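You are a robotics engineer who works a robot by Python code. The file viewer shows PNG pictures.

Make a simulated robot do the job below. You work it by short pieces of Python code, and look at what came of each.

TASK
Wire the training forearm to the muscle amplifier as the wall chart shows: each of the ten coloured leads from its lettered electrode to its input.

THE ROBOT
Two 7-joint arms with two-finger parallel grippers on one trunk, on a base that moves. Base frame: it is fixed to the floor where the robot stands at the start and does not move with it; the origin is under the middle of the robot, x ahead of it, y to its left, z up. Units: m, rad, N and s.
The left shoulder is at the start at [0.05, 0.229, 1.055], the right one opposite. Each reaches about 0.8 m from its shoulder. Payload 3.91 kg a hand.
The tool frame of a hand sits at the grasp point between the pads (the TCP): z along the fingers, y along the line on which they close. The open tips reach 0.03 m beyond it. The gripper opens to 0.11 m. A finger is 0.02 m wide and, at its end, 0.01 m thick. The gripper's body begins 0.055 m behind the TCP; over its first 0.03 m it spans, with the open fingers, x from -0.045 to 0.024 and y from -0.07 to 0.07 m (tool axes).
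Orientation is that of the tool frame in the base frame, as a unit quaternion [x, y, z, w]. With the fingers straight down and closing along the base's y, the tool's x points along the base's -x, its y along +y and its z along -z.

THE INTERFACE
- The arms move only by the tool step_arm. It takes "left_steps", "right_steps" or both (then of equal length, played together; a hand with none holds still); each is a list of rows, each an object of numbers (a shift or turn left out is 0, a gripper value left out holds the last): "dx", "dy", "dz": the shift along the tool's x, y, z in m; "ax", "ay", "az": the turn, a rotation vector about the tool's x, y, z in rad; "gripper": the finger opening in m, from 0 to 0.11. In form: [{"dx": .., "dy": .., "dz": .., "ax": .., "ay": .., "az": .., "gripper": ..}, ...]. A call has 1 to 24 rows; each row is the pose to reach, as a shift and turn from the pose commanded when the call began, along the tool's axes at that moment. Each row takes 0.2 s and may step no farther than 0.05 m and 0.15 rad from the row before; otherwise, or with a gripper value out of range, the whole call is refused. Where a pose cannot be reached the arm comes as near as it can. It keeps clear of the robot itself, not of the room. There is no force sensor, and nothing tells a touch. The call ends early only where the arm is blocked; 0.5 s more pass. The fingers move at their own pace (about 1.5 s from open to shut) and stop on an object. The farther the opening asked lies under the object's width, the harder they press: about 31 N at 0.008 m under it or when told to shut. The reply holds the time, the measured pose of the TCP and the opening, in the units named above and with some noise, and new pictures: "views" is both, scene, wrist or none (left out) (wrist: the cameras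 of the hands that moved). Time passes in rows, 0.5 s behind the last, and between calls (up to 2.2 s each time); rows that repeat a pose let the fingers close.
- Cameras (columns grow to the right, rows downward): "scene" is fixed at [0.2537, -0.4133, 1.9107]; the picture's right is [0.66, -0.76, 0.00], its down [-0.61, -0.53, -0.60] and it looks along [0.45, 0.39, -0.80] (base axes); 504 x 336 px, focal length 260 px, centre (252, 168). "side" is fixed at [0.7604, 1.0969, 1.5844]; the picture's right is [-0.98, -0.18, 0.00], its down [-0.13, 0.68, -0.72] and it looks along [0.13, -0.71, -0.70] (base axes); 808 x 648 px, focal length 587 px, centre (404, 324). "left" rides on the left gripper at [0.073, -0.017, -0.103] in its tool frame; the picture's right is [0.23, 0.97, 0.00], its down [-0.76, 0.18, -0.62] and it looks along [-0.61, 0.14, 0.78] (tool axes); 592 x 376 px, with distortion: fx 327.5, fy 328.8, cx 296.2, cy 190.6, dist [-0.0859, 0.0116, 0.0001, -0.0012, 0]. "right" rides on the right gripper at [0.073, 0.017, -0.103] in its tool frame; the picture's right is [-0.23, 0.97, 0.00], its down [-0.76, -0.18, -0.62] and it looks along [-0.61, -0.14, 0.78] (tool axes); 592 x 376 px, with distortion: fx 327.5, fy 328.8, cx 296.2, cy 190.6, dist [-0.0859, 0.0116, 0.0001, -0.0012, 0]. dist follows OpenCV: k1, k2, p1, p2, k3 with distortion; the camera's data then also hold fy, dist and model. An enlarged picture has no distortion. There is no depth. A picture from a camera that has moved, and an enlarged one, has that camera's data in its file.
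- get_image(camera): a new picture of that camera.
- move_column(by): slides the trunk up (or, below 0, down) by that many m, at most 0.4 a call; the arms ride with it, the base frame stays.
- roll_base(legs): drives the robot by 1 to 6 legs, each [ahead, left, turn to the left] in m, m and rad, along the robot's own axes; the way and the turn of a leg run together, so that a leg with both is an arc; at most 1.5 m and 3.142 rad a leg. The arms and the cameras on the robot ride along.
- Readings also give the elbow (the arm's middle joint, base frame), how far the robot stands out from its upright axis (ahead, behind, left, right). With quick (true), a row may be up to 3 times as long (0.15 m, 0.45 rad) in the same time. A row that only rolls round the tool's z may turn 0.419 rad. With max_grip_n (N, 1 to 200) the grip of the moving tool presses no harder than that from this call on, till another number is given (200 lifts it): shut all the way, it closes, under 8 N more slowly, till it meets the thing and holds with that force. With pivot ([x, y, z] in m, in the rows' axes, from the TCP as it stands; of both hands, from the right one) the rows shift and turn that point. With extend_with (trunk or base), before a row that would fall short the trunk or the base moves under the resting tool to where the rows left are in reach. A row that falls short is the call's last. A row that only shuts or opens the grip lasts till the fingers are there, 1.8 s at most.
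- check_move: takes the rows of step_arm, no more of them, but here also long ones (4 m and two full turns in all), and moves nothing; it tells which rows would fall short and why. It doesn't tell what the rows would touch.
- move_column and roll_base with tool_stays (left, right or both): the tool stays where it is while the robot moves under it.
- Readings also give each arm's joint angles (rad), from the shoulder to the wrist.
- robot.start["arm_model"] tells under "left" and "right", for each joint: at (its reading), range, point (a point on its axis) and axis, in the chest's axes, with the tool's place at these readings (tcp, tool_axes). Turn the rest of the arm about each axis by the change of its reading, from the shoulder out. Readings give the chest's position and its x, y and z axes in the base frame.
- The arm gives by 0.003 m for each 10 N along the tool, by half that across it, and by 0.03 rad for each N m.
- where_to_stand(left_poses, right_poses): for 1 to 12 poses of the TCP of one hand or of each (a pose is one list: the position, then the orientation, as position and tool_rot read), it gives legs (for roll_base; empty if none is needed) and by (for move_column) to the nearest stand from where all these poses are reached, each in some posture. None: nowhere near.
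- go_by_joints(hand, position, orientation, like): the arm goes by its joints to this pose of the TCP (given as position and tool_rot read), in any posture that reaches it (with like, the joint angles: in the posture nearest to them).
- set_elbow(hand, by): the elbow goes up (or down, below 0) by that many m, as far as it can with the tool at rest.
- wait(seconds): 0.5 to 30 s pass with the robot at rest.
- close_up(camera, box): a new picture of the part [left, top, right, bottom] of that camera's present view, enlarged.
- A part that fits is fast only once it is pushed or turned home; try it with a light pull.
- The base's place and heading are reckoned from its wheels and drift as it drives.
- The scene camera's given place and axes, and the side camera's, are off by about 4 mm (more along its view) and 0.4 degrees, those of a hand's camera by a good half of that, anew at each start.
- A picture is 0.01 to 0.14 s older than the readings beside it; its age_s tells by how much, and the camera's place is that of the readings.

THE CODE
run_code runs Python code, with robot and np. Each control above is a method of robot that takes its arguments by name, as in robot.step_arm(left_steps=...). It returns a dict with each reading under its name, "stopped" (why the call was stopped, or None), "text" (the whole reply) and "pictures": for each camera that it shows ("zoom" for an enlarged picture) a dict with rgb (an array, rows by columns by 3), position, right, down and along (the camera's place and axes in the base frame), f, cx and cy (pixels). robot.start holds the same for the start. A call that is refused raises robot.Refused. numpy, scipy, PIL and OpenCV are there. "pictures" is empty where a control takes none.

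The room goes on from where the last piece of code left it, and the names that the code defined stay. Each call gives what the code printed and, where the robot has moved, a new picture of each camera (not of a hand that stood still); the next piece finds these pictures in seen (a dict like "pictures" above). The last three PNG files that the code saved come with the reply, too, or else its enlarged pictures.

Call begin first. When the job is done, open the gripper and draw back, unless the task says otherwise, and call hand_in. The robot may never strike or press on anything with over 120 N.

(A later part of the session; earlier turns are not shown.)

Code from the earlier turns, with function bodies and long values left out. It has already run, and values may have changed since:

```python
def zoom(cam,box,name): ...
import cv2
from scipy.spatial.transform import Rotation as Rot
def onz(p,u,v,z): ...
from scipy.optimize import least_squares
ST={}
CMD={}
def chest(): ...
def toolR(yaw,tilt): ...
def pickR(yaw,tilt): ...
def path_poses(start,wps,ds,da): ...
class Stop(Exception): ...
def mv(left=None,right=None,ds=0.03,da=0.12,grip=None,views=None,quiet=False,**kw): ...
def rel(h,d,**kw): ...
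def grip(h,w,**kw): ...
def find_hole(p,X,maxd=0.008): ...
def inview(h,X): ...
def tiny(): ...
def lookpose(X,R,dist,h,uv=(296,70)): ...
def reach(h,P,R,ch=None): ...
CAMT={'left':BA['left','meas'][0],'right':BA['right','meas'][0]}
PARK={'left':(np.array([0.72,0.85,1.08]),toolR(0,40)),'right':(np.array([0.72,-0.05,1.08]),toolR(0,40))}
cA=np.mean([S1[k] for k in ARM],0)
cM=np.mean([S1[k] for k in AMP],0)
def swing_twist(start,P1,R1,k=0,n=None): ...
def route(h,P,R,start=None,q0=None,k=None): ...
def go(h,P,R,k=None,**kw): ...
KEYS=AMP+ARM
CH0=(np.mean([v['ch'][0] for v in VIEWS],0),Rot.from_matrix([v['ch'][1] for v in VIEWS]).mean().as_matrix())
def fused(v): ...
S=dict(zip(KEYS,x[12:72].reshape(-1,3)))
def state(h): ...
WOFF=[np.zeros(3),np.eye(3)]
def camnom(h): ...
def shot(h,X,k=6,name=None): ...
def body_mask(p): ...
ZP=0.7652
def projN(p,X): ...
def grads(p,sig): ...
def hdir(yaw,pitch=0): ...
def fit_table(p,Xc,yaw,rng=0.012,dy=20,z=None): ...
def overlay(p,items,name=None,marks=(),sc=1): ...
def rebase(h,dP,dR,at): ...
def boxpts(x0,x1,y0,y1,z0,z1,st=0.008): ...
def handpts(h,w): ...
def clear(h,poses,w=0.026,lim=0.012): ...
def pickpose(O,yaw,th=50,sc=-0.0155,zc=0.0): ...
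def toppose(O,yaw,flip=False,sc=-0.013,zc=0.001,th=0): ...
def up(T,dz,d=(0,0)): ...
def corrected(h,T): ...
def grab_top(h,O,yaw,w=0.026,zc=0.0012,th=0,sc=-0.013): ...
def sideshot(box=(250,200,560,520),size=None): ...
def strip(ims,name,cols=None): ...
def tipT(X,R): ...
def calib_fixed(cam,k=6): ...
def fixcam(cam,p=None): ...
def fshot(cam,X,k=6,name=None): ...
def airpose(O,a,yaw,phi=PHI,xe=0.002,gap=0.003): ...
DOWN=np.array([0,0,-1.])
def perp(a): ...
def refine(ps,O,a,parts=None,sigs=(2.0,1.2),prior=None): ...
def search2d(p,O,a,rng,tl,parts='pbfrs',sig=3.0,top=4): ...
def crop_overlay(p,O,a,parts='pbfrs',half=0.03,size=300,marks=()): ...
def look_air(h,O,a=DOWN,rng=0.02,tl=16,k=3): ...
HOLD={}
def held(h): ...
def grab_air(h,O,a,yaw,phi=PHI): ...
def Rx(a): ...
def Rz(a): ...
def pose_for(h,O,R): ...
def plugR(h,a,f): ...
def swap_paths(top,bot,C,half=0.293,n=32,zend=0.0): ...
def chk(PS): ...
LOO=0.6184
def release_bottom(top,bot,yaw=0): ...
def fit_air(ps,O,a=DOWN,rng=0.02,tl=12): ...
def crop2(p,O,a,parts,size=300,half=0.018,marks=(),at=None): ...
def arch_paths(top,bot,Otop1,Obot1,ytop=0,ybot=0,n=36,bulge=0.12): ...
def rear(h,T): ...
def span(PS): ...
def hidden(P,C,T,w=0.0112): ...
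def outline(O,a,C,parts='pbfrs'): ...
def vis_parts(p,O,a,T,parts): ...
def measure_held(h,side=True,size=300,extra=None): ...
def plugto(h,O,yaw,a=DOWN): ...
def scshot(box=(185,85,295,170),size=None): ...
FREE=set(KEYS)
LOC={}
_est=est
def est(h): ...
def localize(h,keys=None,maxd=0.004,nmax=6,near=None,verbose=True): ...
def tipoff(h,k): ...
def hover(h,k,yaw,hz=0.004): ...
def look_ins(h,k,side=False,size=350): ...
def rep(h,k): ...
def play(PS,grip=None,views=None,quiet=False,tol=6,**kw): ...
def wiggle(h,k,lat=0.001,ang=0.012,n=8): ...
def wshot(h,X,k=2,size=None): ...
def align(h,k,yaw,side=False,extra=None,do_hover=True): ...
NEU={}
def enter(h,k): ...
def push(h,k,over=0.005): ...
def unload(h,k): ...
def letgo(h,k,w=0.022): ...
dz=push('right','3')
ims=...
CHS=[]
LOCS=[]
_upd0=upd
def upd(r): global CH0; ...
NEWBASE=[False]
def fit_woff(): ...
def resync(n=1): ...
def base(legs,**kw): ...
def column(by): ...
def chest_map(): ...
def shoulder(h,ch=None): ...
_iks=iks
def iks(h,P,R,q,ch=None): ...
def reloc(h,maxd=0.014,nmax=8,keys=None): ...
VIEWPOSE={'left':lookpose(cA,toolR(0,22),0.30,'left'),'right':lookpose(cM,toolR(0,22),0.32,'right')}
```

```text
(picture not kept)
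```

```python
def lowT(X,yaw,tilt):
    R=toolR(yaw,tilt);return np.array(X,float)-R@[0.01,0,0.03],R
go('left',*lookpose(np.array([1.04,0.44,0.83]),toolR(-50,15),0.45,'left',(296,90)),quiet=True)
pts=[[0.945,0.35,0.90],[0.945,0.35,0.819],[1.0,0.355,0.819],[1.06,0.365,0.819],[1.095,0.375,0.819],[1.115,0.38,0.81]]
W=[lowT(x,15,32) for x in pts];print([round(reach('right',*w),3) for w in W],clear('right',path_poses(W[0],W[1:],0.02,.1),0.002,0.008))
go('right',*W[0],grip={'right':0.002},quiet=True);mv(right=W[1],quiet=True);ims=[]
for w in W[2:5]:
    mv(right=w,ds=0.01,quiet=True);ims.append(wshot('left',[1.05,0.42,0.84],2.2))
strip(ims,'a.png')
```

```text
[np.float64(0.422), np.float64(0.437), np.float64(0.489), np.float64(0.547), np.float64(0.583), np.float64(0.605)] {('tip', 'amp'): 3.0}
at 304 s; pictures: scene, right, left, side, a.png
```

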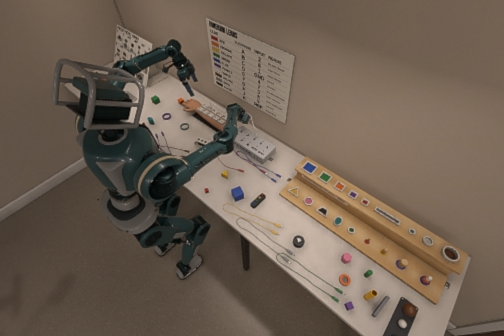

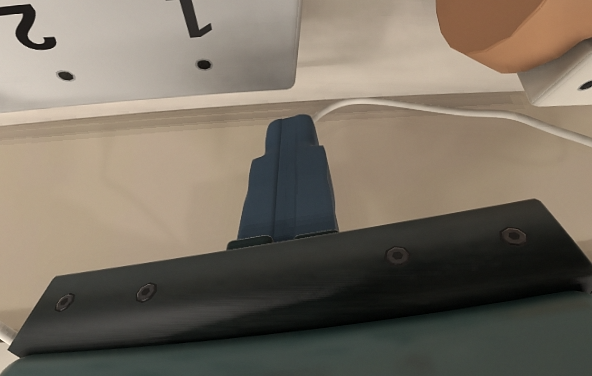

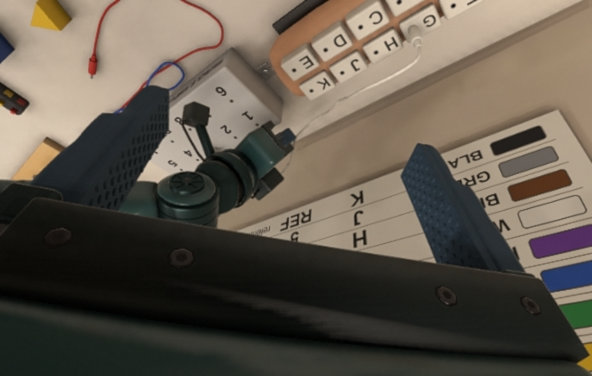

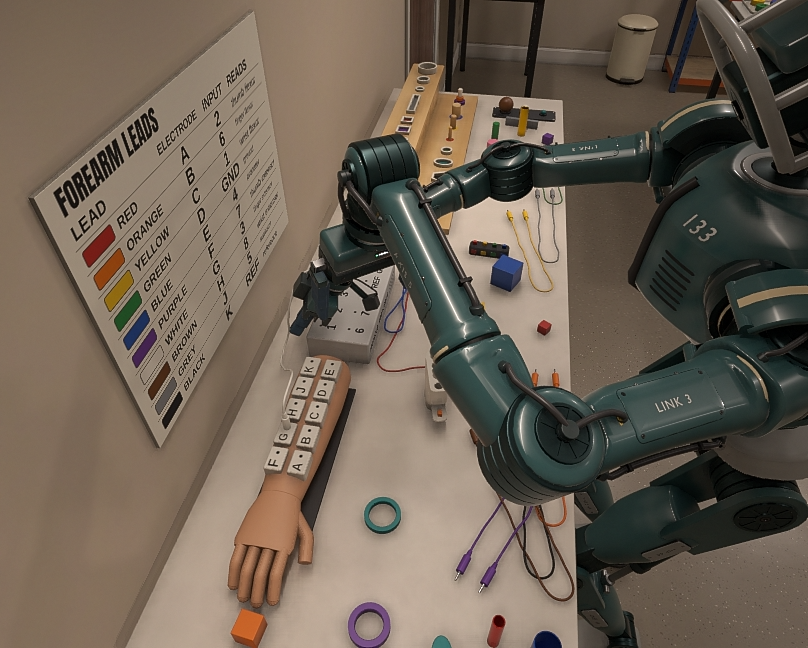

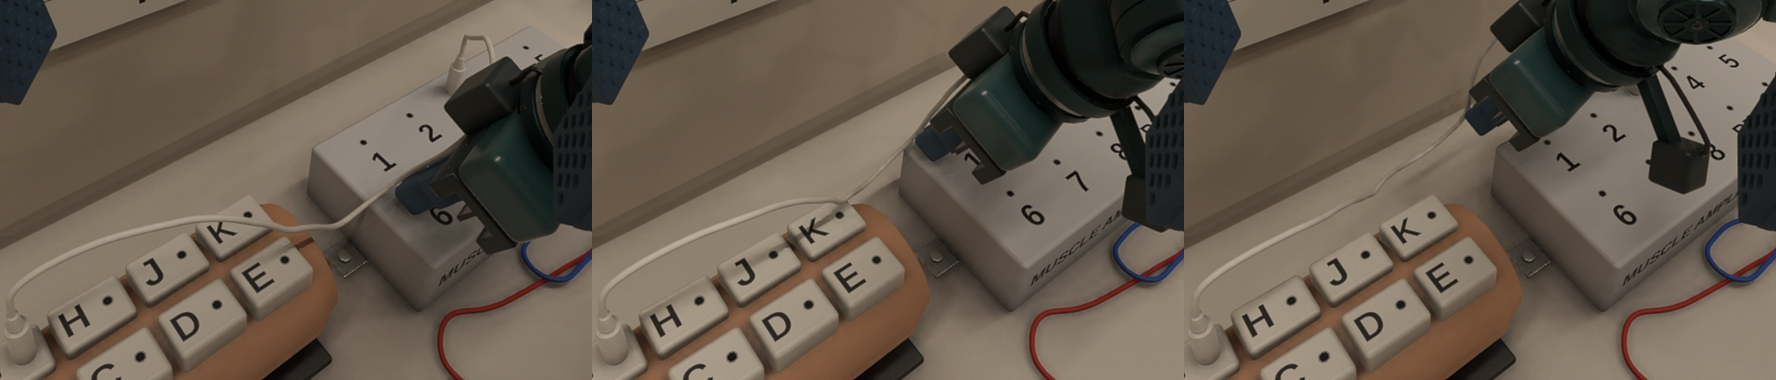

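```python
mv(right=lowT([1.105,0.378,0.819],15,32),ds=0.01,quiet=True)
mv(right=lowT([1.03,0.36,0.83],15,32),ds=0.015,quiet=True);mv(right=lowT([0.93,0.30,0.97],15,32),quiet=True)
go('right',*PARK['right'],quiet=True)
wshot('left',[1.05,0.42,0.84],2.0).save('a.png')
```

```text
at 311 s; pictures: scene, right, side, a.png
```

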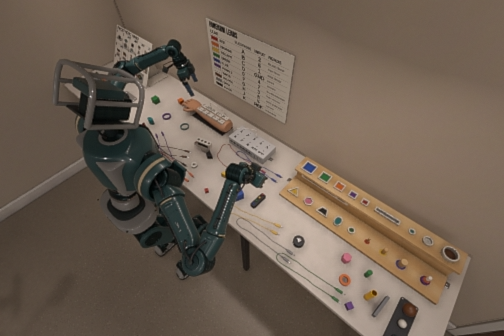

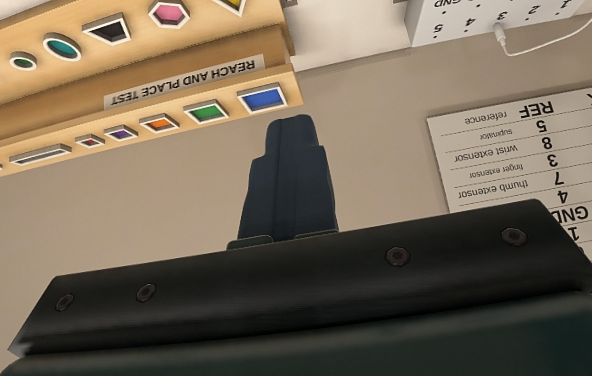

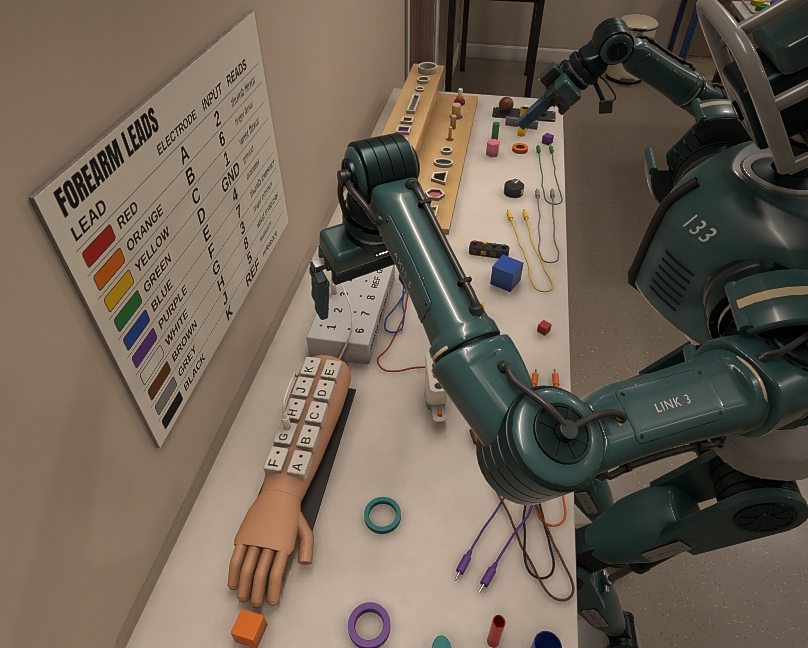

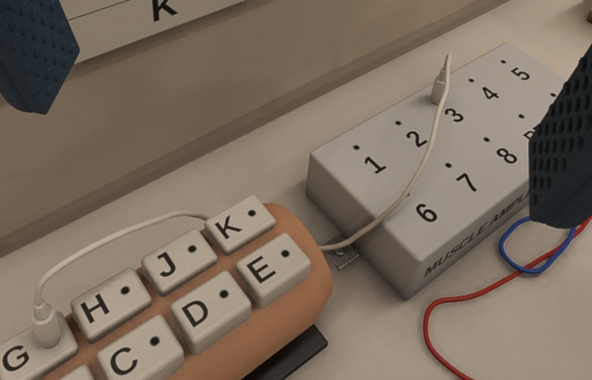

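```python
def parkpose(h):
    c,C=chest_map();return c*[1,1,0]+np.array([0.38,0.33 if h=='left' else -0.33,1.08]),toolR(0,40)
def park(*hs):
    for h in hs:go(h,*parkpose(h),quiet=True)
def base_to(x,y,yaw=0):
    c,C=chest_map();d=C.T@np.array([x-c[0],y-c[1],0]);th=np.radians(yaw)-np.arctan2(C[1,0],C[0,0])
    legs=[[d[0],0,0],[0,d[1],0]] if d[0]<0 else [[0,d[1],0],[d[0],0,0]]
    legs=[[float(v) for v in l] for l in legs if abs(l[0])+abs(l[1])>0.004]
    if abs(th)>0.02:legs.append([0,0,float(th)])
    return base(legs)
park('left');base_to(0.20,0.08)
X=np.array([0.648,-0.287,ZP])
go('right',*up(toppose(X,-90,True),0.13),grip={'right':0.05});upd(robot.wait(seconds=0.5))
p=shot('right',X,3);g1=fit_table(p,np.array([0.669,-0.287]),-90,0.012);g2=fit_table(p,np.array([0.630,-0.293]),-90,0.012);print(g1,g2)
overlay(p,[(w[0],hdir(w[1])) for w in(g1,g2)],'a.png');zoom('side',[470,120,590,310],'b.png');
```

```text
base [0.2005, 0.083, -0.008] [0.2013, 0.0816, 1.1346]
right [ 0.648  -0.274   0.9203] err [ 0.2 -0.6 -0.6] w 0.0503 q [ 1.7   1.15 -1.82  1.76  1.6  -1.44 -0.97]
(array([ 0.6641, -0.2993,  0.7652]), np.float64(-86.29250940888363), np.float64(0.7254546778177102)) (array([ 0.6425, -0.2948,  0.7652]), np.float64(-69.63894655838601), np.float64(0.5153481007526682))
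at 323 s; pictures: scene, right, left, side, a.png, b.png
```

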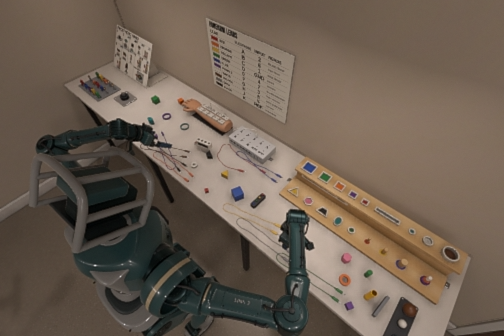

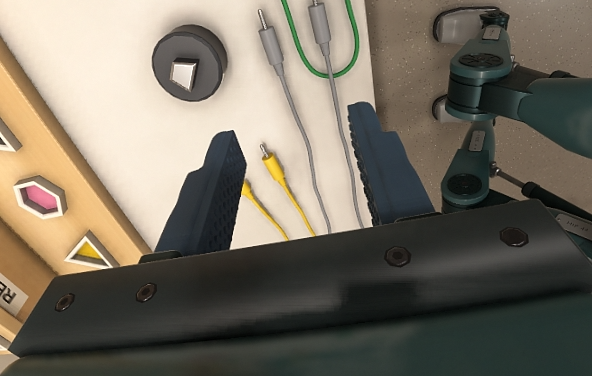

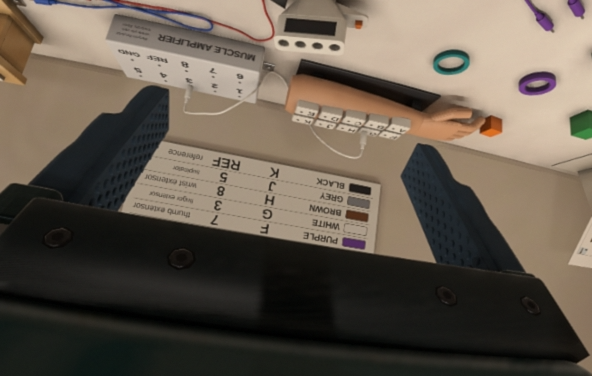

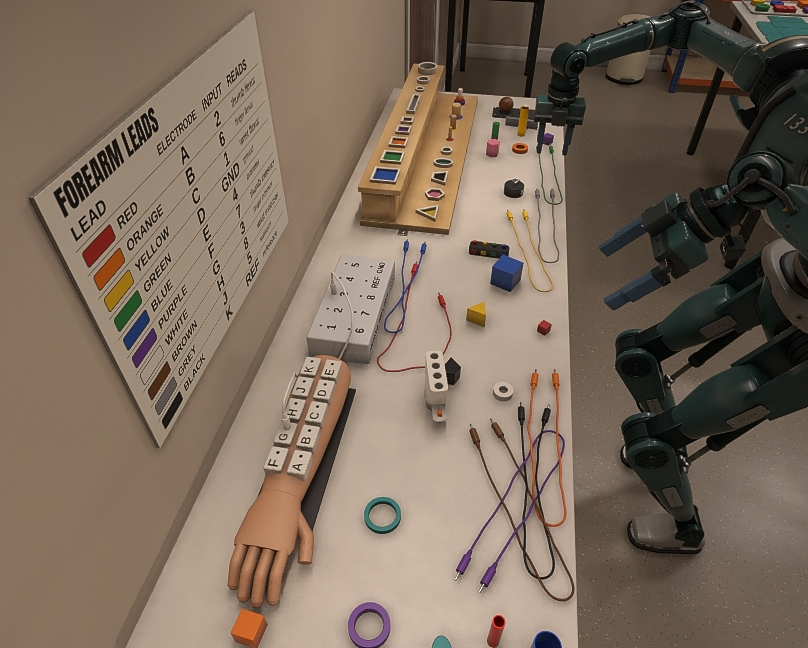

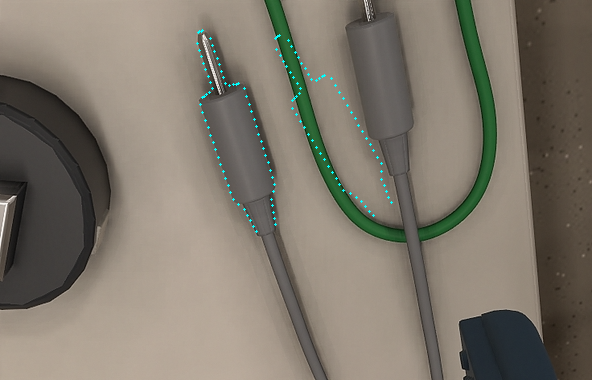

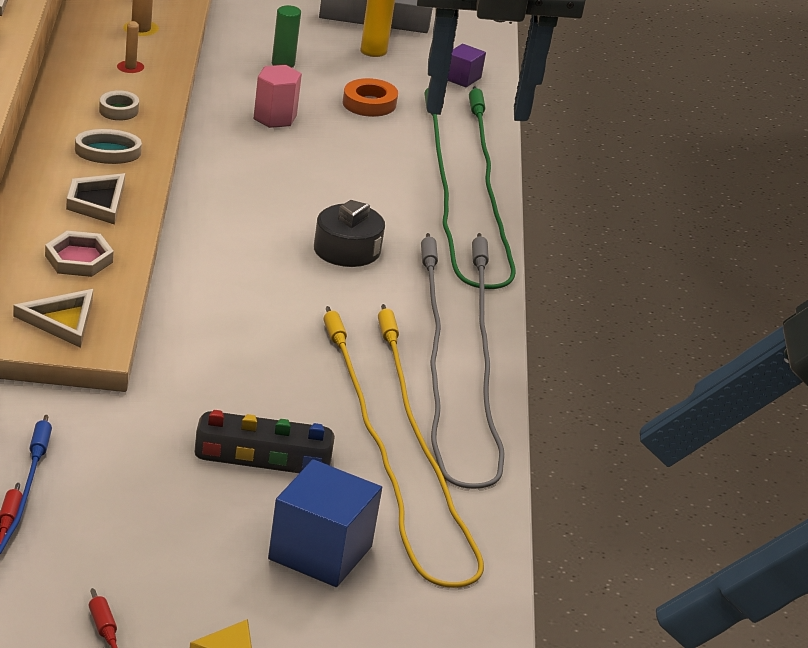

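```python
def lift(h,pts,box=(250,200,560,520),size=(404,324),ds=0.02):
    ims=[]
    for X,R in pts:
        T=tipT(X,R);ps=route(h,*T)[0]
        if np.linalg.norm(T[0]-CMD[h][0])/len(ps)>ds:
            k=0 if len(ps)==len(swing_twist(CMD[h],*T,0)) else 1;ps=swing_twist(CMD[h],*T,k,int(np.linalg.norm(T[0]-CMD[h][0])/ds)+1)
        play({h:ps},quiet=True);ims.append(sideshot(box,size))
    return ims
T=toppose(g1[0],g1[1],True);print(clear('right',[T],0.02))
go('right',*up(T,0.05),grip={'right':0.02},quiet=True)
p=shot('right',g1[0]-hdir(g1[1])*0.008,3);g1=fit_table(p,g1[0]-hdir(g1[1])*0.013,g1[1],0.004,5);print(g1)
HOLD['right']=grab_top('right',g1[0],g1[1],w=0.02,zc=0.0028)
ims=lift('right',[([0.662,-0.27,0.81],pickR(-86,5)),([0.655,-0.16,0.91],pickR(-80,25)),([0.645,-0.04,1.02],pickR(-60,45)),([0.645,-0.02,1.14],pickR(-35,65))],(440,60,660,340))
strip(ims,'a.png')
```

```text
{('fing', 'puck'): 9.9}
(array([ 0.6631, -0.2997,  0.7652]), np.float64(-88.53113674269335), np.float64(0.6278121871829816))
grabbed 0.0106 [0.5 1.  1.1]
at 334 s; pictures: scene, right, side, a.png
```

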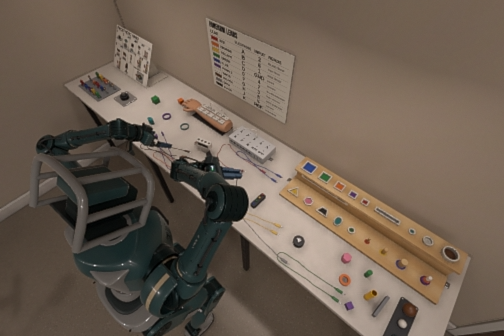

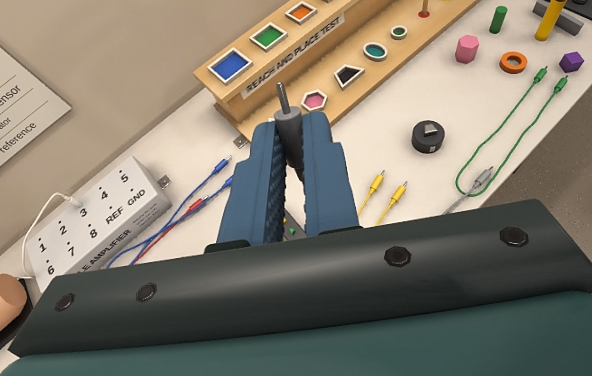

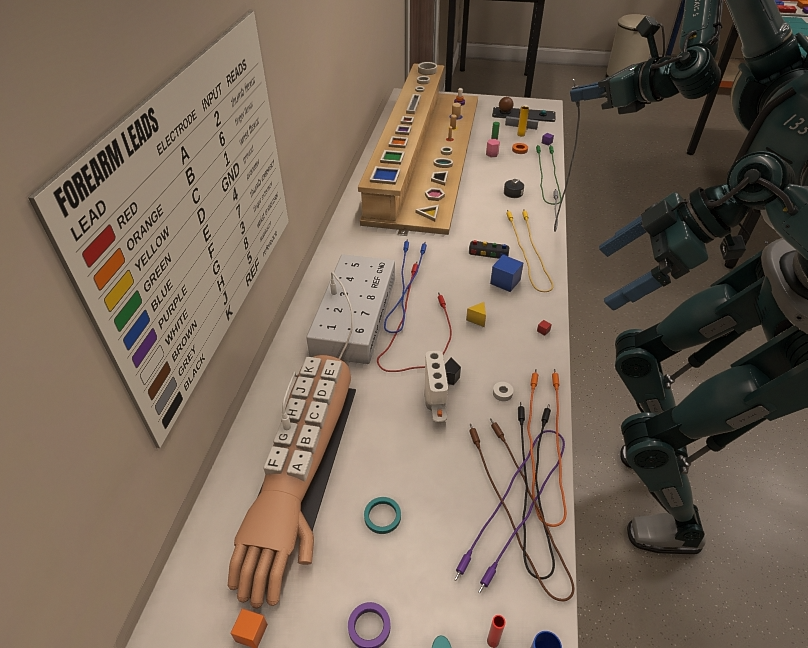

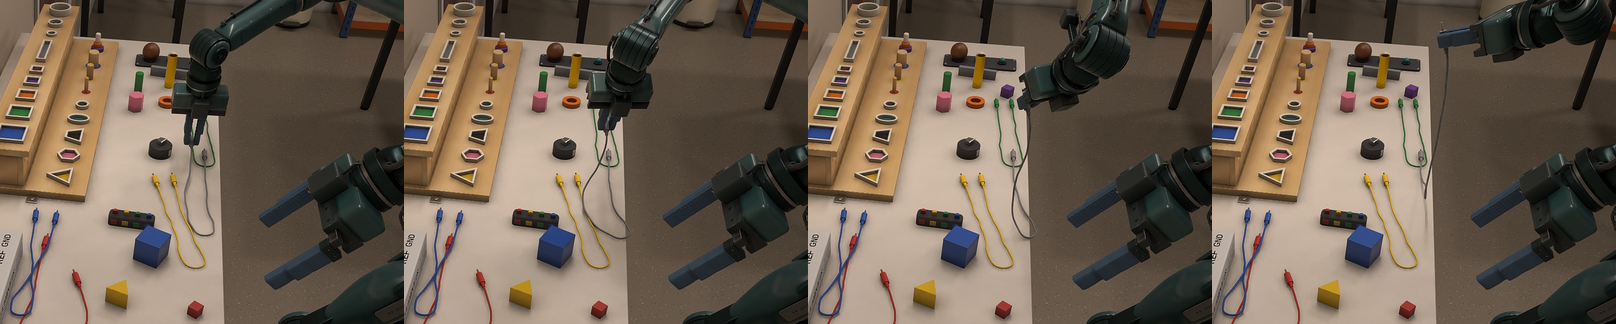

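```python
HANG=np.array([0.92,0.42]);ZTOP=1.555
ims=lift('right',[([0.64,-0.16,1.26],pickR(-15,80)),([0.64,-0.24,1.37],pickR(0,90)),([0.65,-0.24,1.46],pickR(0,90)),([0.72,0.0,1.535],pickR(0,90))],(440,60,660,340))
strip(ims,'a.png')
```

```text
at 345 s; pictures: scene, right, side, a.png
```

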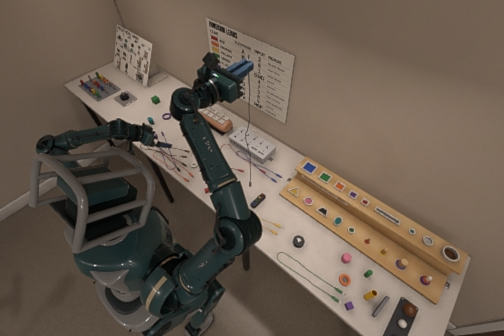

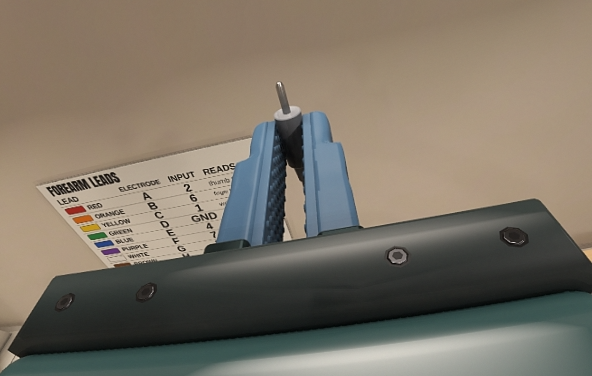

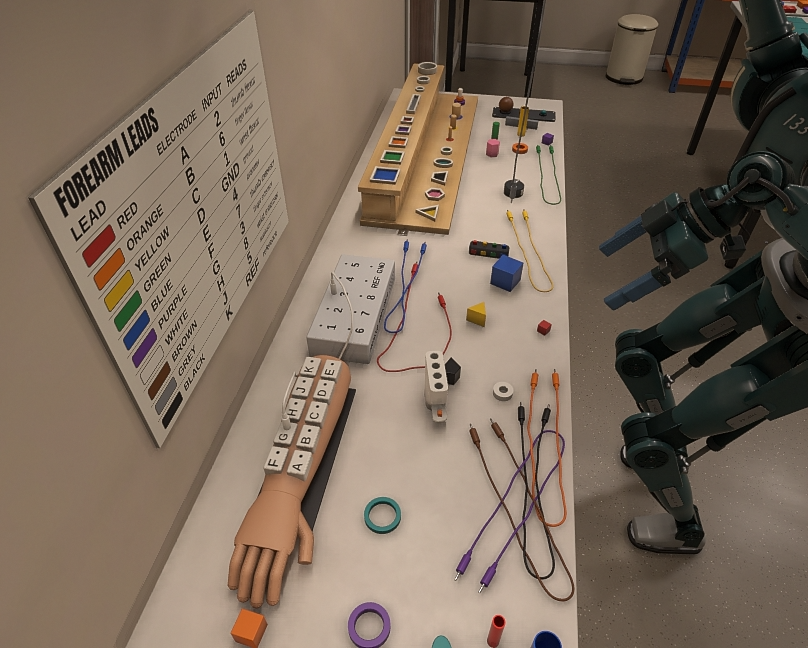

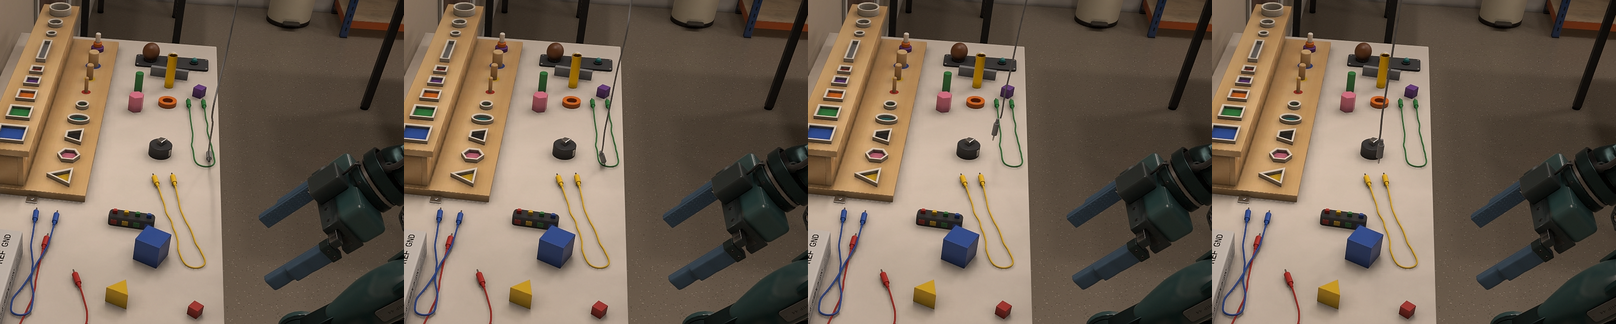

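```python
VIEWPOSE={'left':lookpose(cA,toolR(0,22),0.30,'left'),'right':lookpose(cM,toolR(0,22),0.30,'right')}
def to_stand(free):
    base_to(0.40,0.40);go(free,*VIEWPOSE[free],grip={free:0.11},quiet=True);reloc(free,0.02);reloc(free,0.004)
    LOCS.pop(0);fit_woff()
to_stand('left')
def hang(h): go(h,*pose_for(h,np.r_[HANG,ZTOP],plugR(h,-DOWN,[1,0,0])),quiet=True)
go('left',[0.75,0.58,1.12],toolR(-35,60),quiet=True);hang('right');upd(robot.wait(seconds=4))
wshot('left',[0.92,0.42,1.2],1.2).save('a.png')
```

```text
base [0.4043, 0.4036, -0.014] [0.4004, 0.4038, 1.1351]
left reloc ['D', 'C', 'E', 'B', 'J', 'H', 'A', 'K'] [-4.3  3.9  0.6  0.3 -1.4  3.8] res 4.6
left reloc ['D', 'C', 'E', 'B', 'J', 'A', 'H', 'K'] [-0.1  0.4  0.3 -0.8 -2.1 -1.5] res 0.7
Traceback (most recent call last):
  File "code65", line 7, in <module>
    go('left',[0.75,0.58,1.12],toolR(-35,60),quiet=True);hang('right');upd(robot.wait(seconds=4))
    ~~^^^^^^^^^^^^^^^^^^^^^^^^^^^^^^^^^^^^^^^^^^^^^^^^^^
  File "code19", line 30, in go
    def go(h,P,R,k=None,**kw): return play({h:route(h,P,R,k=k)[0]},**kw)
                                              ~~~~~^^^^^^^^^^^
  File "code19", line 29, in route
    raise Stop(f'no route {[(round(o[0],3),o[2].round(2),o[4]) for o in out]}')
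Stop: no route [(np.float64(0.074), array([ 1.67,  1.51, -1.23,  2.51,  1.32, -0.91,  0.75]), 0), (np.float64(0.37), array([ 2.97, -0.4 ,  2.57,  2.51, -1.41, -1.14,  3.  ]), 1)]
at 360 s; pictures: scene, right, left, side, 858_zoom.png, 859_zoom.png, 860_zoom.png
```

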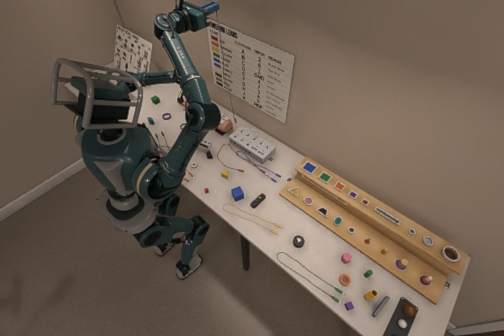

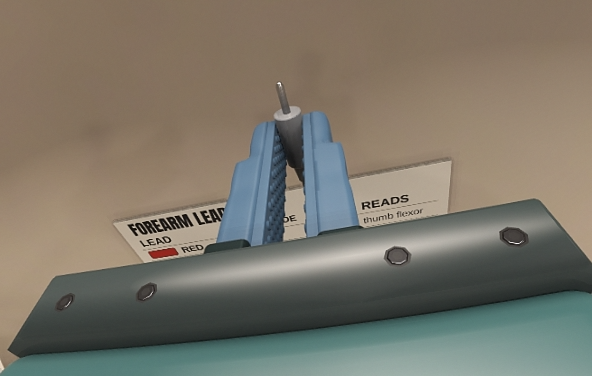

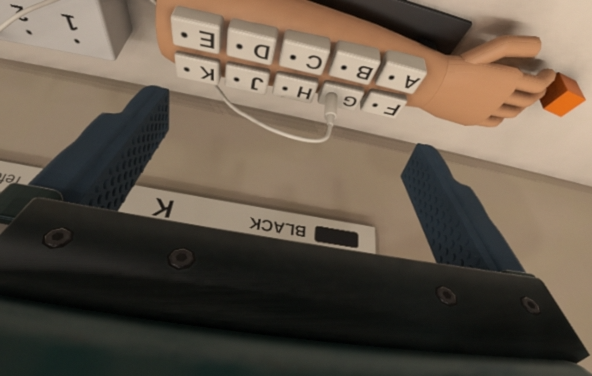

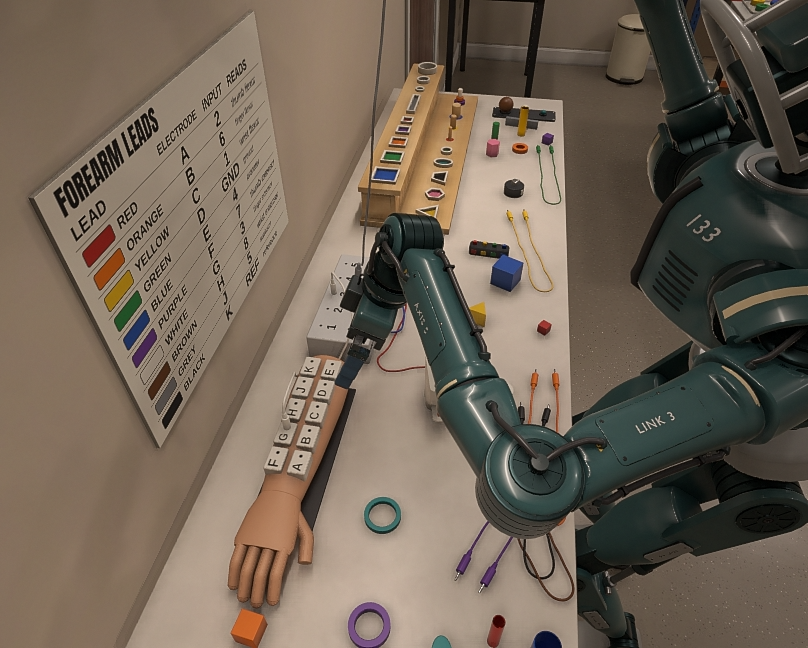

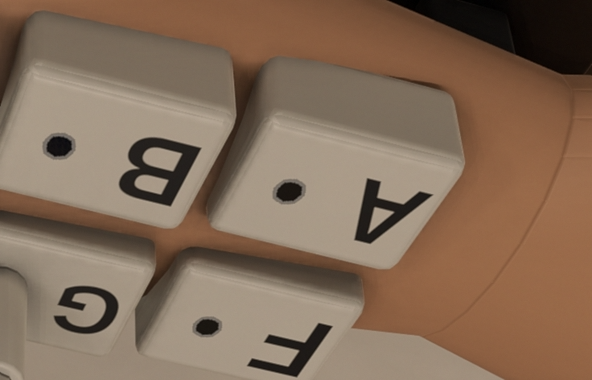

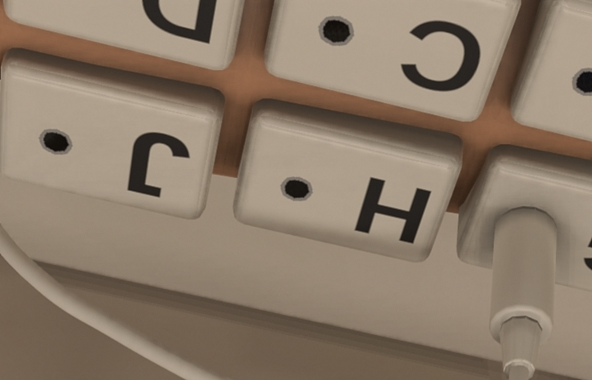

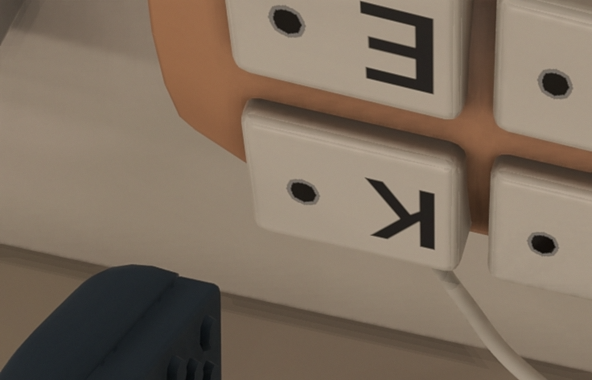

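```python
def pregrasp(h,Og,yaw,back=0.045):
    T=airpose(Og,DOWN,yaw);go(h,T[0]-hdir(yaw)*back+[0,0,0.012],T[1],grip={h:0.045},quiet=True)
def settle_look(h,Og,n=5):
    Oa,aa,i1=look_air(h,Og)
    for i in range(n):
        upd(robot.wait(seconds=0.6 if i==0 else 2.1));O2,aa,i1=look_air(h,Oa,aa,0.012,4);d=np.linalg.norm(O2-Oa);Oa=O2
        if d<0.0007:break
    return Oa,aa,i1
Og=np.r_[HANG,ZTOP-LOO]
pregrasp('left',Og,0,0.10);hang('right');upd(robot.wait(seconds=4));pregrasp('left',Og,0);upd(robot.wait(seconds=1))
Oa,aa,ims=settle_look('left',Og);strip(ims,'a.png')
```

```text
air [0.9233 0.3976 0.9529] [ 0.283 -0.168 -0.944] score 0.4 gap 0.62
air [0.9243 0.3887 0.9567] [ 0.351 -0.076 -0.933] score 0.43 gap 0.68
air [0.9192 0.3936 0.9672] [ 0.231  0.018 -0.973] score 0.47 gap 0.71
air [0.9198 0.3909 0.9611] [ 0.163  0.081 -0.983] score 0.46 gap 0.74
air [0.9198 0.3905 0.9647] [ 0.194  0.083 -0.977] score 0.48 gap 0.74
air [0.92   0.3903 0.9647] [ 0.205  0.066 -0.977] score 0.47 gap 0.74
at 392 s; pictures: scene, right, left, side, a.png
```

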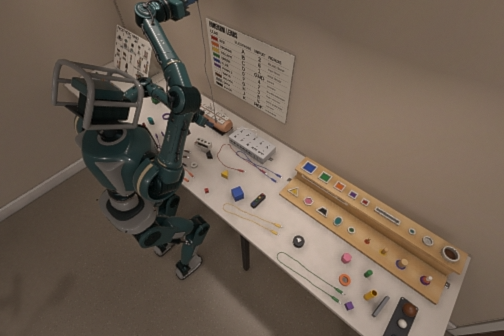

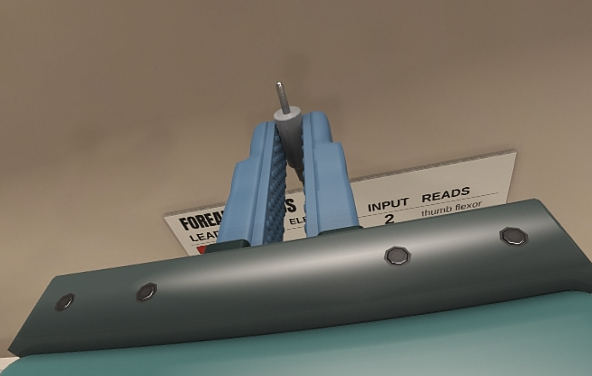

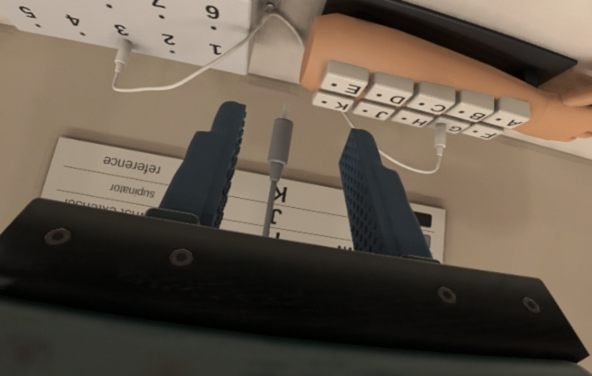

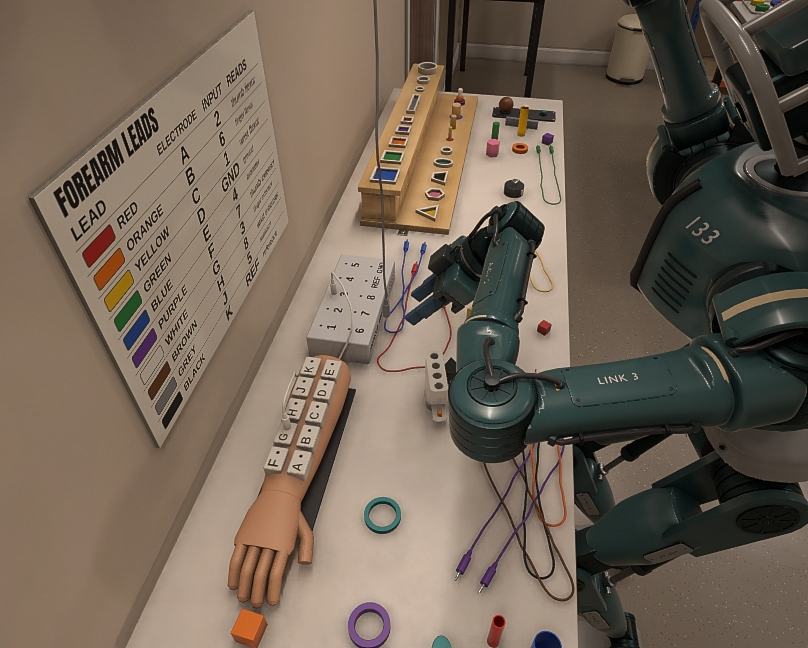

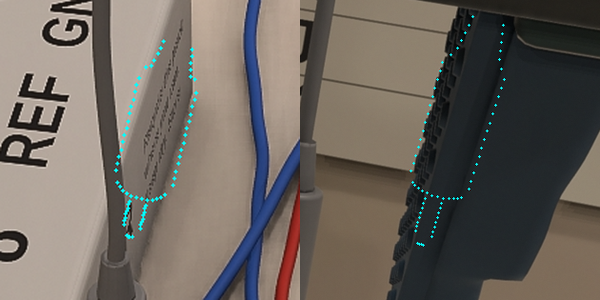

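```python
from scipy.spatial import ConvexHull
def selfmask(p):
    h=p['h'];P,R=p['T'];w=p.get('w',ST[h+'_width']);m=np.ones(p['rgb'].shape[:2],np.uint8)
    B=[(-.011,.011,g*(w/2-0.0008),g*(w/2+.011),-.06,.031) for g in(1,-1)]+[(-.014,.014,g*(w/2-0.0008),g*(w/2+.018),-.06,.003) for g in(1,-1)]+[(-.025,.025,-.075,.075,-.075,-.053)]
    for b in B:
        X=np.array([[x,y,z] for x in b[:2] for y in b[2:4] for z in b[4:]])@R.T+P;cv2.fillConvexPoly(m,cv2.convexHull(np.clip(projN(p,X),-2e4,2e4).astype(np.int32)),0)
    return cv2.erode(m,np.ones((7,7),np.uint8)).astype(np.float32)
_grads=grads
def grads(p,sig):
    G=_grads(p,sig)
    if p.get('mask') is not None:G=[g*p['mask'][...,None] for g in G]
    return G
def look_air(h,O,a=DOWN,rng=0.012,tl=8,k=3):
    pw=shot(h,O-a*0.01,k);pw['mask']=selfmask(pw)
    ps=[fshot('side',O-a*0.01,6),pw];O,a,s_,e=fit_air(ps,O,a,rng,tl)
    print('air',O.round(4),a.round(3),'score',round(s_,2),e);return O,a,[crop_overlay(p,O,a) for p in ps]
def settle_look(h,Og,n=4):
    Oa,aa,i1=look_air(h,Og)
    for i in range(n):
        upd(robot.wait(seconds=0.6 if i==0 else 2.1));O2,aa,i1=look_air(h,Og);d=np.linalg.norm(O2-Oa);Oa=O2
        if d<0.0007:break
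    return Oa,aa,i1
def pregrasp(h,Og,yaw,back=0.045):
    T=airpose(Og,DOWN,yaw);go(h,T[0]-hdir(yaw)*back+[0,0,0.012],T[1],grip={h:0.06},quiet=True)
HANG=np.array([0.885,0.42]);Og=np.r_[HANG,ZTOP-LOO]
pregrasp('left',Og,0);hang('right');upd(robot.wait(seconds=4))
Oa,aa,ims=settle_look('left',Og);strip(ims,'a.png')
```

```text
air [0.8914 0.4213 0.9312] [ 0.028  0.005 -1.   ] score 0.62 0.83
air [0.9006 0.4161 0.9355] [ 0.031 -0.005 -1.   ] score 0.61 0.81
air [0.8838 0.4195 0.9334] [-0.002 -0.002 -1.   ] score 0.74 0.88
air [0.8838 0.4195 0.9334] [-0.002 -0.002 -1.   ] score 0.74 0.88
at 408 s; pictures: scene, right, left, side, a.png
```

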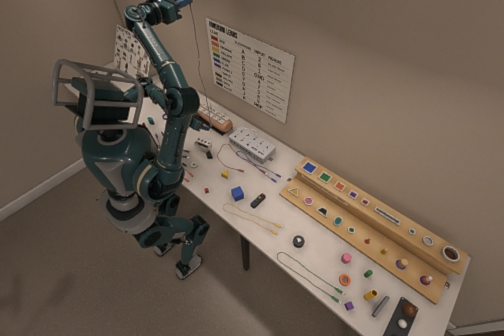

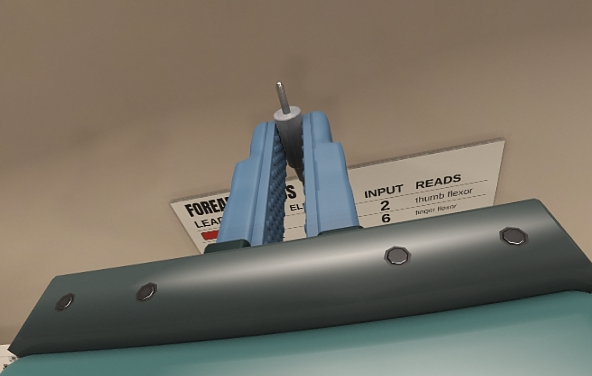

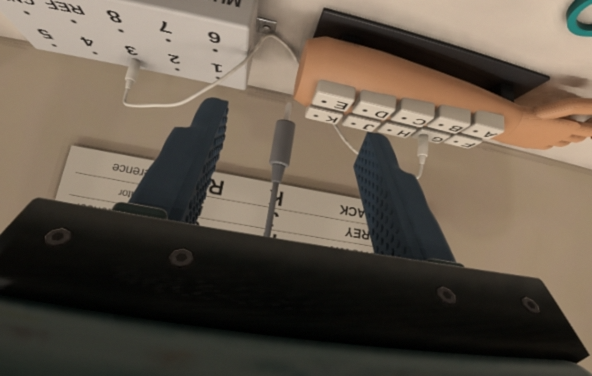

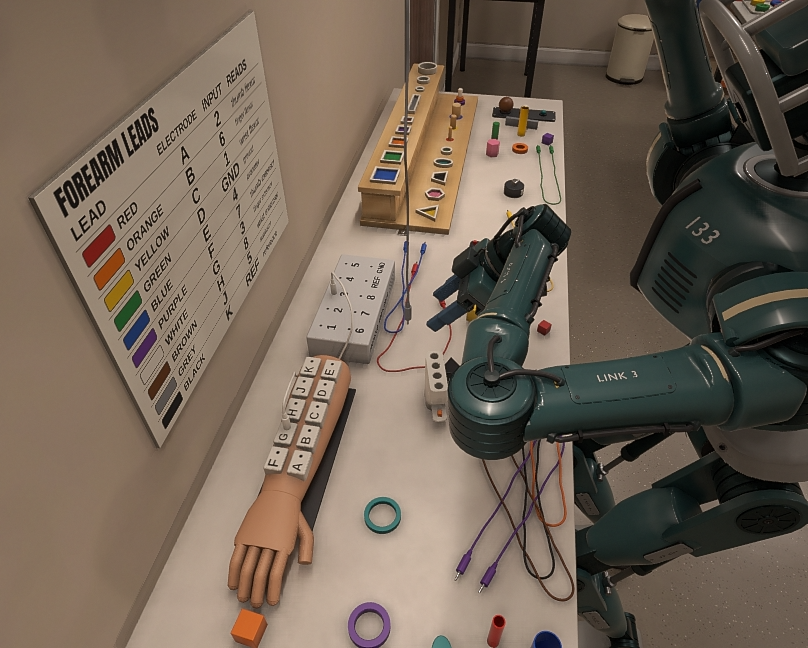

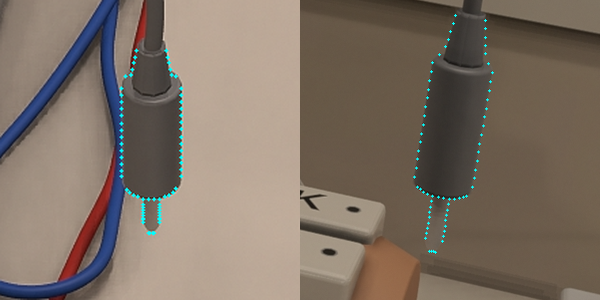

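```python
def safe_play(PS,**kw):
    n=max(len(v) for v in PS.values());PS={h:v+[v[-1]]*(n-len(v)) for h,v in PS.items()}
    for i in range(0,n,18):
        part={h:PS[h][i:i+18] for h in PS};t=chk(part)
        if 'every row is in reach' not in t:raise Stop('check_move: '+t)
        play(part,**kw)
def swap(top,bot):
    PS=swap_paths(top,bot,[HANG[0]+0.015,HANG[1],1.235])
    for h in PS:
        c=clear(h,PS[h],0.012)
        if c:print(h,c)
    mv(left=PS['left'][0],right=PS['right'][0],ds=0.01,da=0.08,quiet=True)
    safe_play({h:PS[h][1:] for h in PS},quiet=True)
    d=np.r_[HANG,ZTOP]-(CMD[bot][0]+CMD[bot][1]@HOLD[bot][0]);Ob=CMD[top][0]+CMD[top][1]@HOLD[top][0]
    mv(**{bot:(CMD[bot][0]+d,None),top:(CMD[top][0]+np.r_[HANG,ZTOP-LOO+0.006]-Ob,None)},ds=0.01,quiet=True)
def let_hang(h,yaw):
    grip(h,0.05,quiet=True);HOLD.pop(h);Og=np.r_[HANG,ZTOP-LOO];P,R=CMD[h];mv(**{h:(P-R[:,2]*0.035,R)},ds=0.02,quiet=True)
    pregrasp(h,Og,yaw);upd(robot.wait(seconds=1.5));return Og
grab_air('left',Oa,aa,0);ims=measure_held('left',side=False)
swap('right','left');Og=let_hang('right',25);Oa,aa,i2=settle_look('right',Og);strip(ims+i2,'a.png')
```

```text
clear {}
before closing [ 8.1  1.4 37.1] [ 0.643 -0.003  0.766]
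width 0.01
left held [ 7.6 -0.1 36.8] [ 0.63  -0.002  0.777] tip moved [ 0.5 -0.1  0.5] score 0.67 [35]
air [0.8866 0.418  0.9326] [-0.009 -0.038 -0.999] score 0.79 0.88
air [0.8866 0.4181 0.9326] [-0.01  -0.037 -0.999] score 0.78 0.87
at 428 s; pictures: scene, right, left, side, a.png
```

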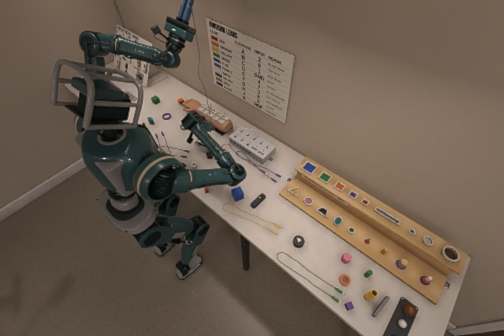

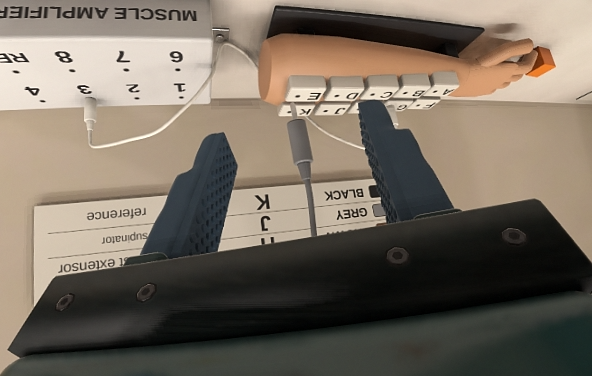

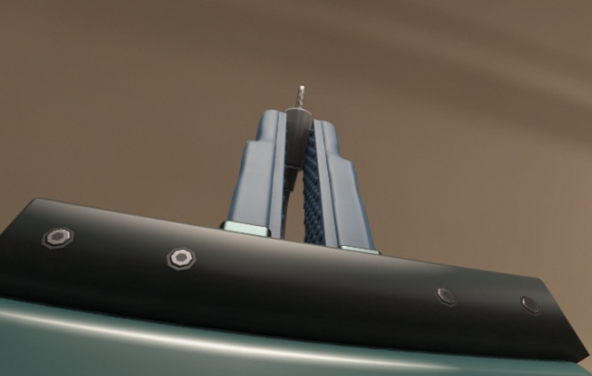

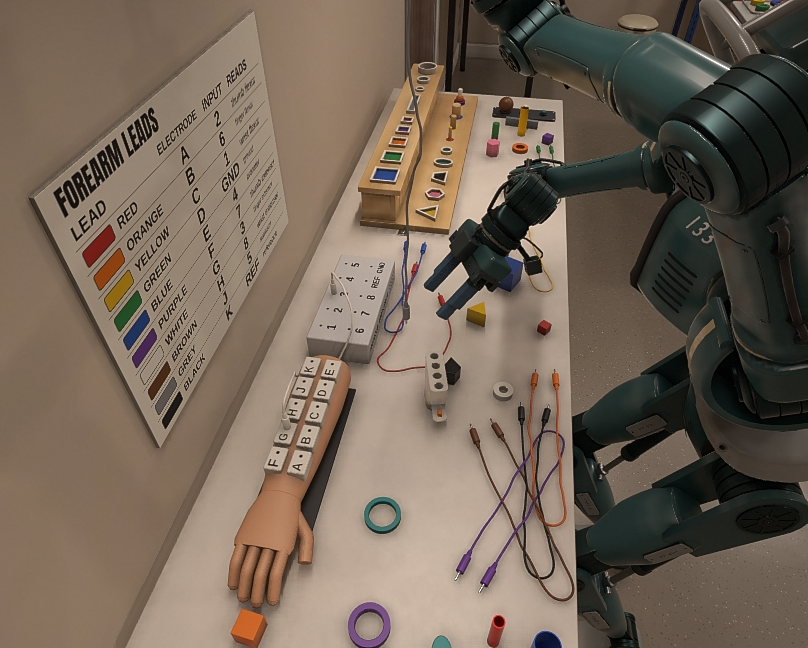

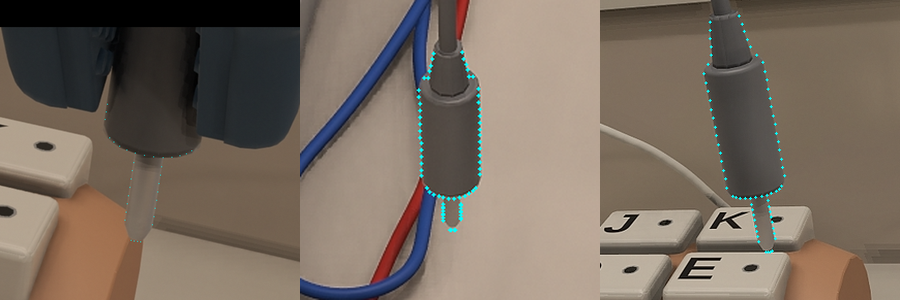

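```python
def spin(h,yaw):
    O=CMD[h][0]+CMD[h][1]@HOLD[h][0];f0=CMD[h][1][:,2];y0=np.degrees(np.arctan2(f0[1],f0[0]));n=int(abs(yaw-y0)/4)+1
    safe_play({h:[pose_for(h,np.r_[HANG,ZTOP],plugR(h,-DOWN,hdir(y0+(yaw-y0)*i/n))) for i in range(1,n+1)]})
spin('left',55);upd(robot.wait(seconds=3))
Oa,aa,i2=settle_look('right',Og);strip(i2,'a.png')
```

```text
left [0.8751 0.4058 1.5216] err [ 0.5  0.2 -0.9] w 0.01 q [ 2.53 -0.22 -2.18  1.11  0.28 -1.83 -1.81]
air [0.8866 0.4177 0.9328] [-0.007 -0.036 -0.999] score 0.8 0.89
air [0.8867 0.4178 0.9326] [-0.011 -0.038 -0.999] score 0.79 0.89
at 435 s; pictures: scene, left, side, a.png
```

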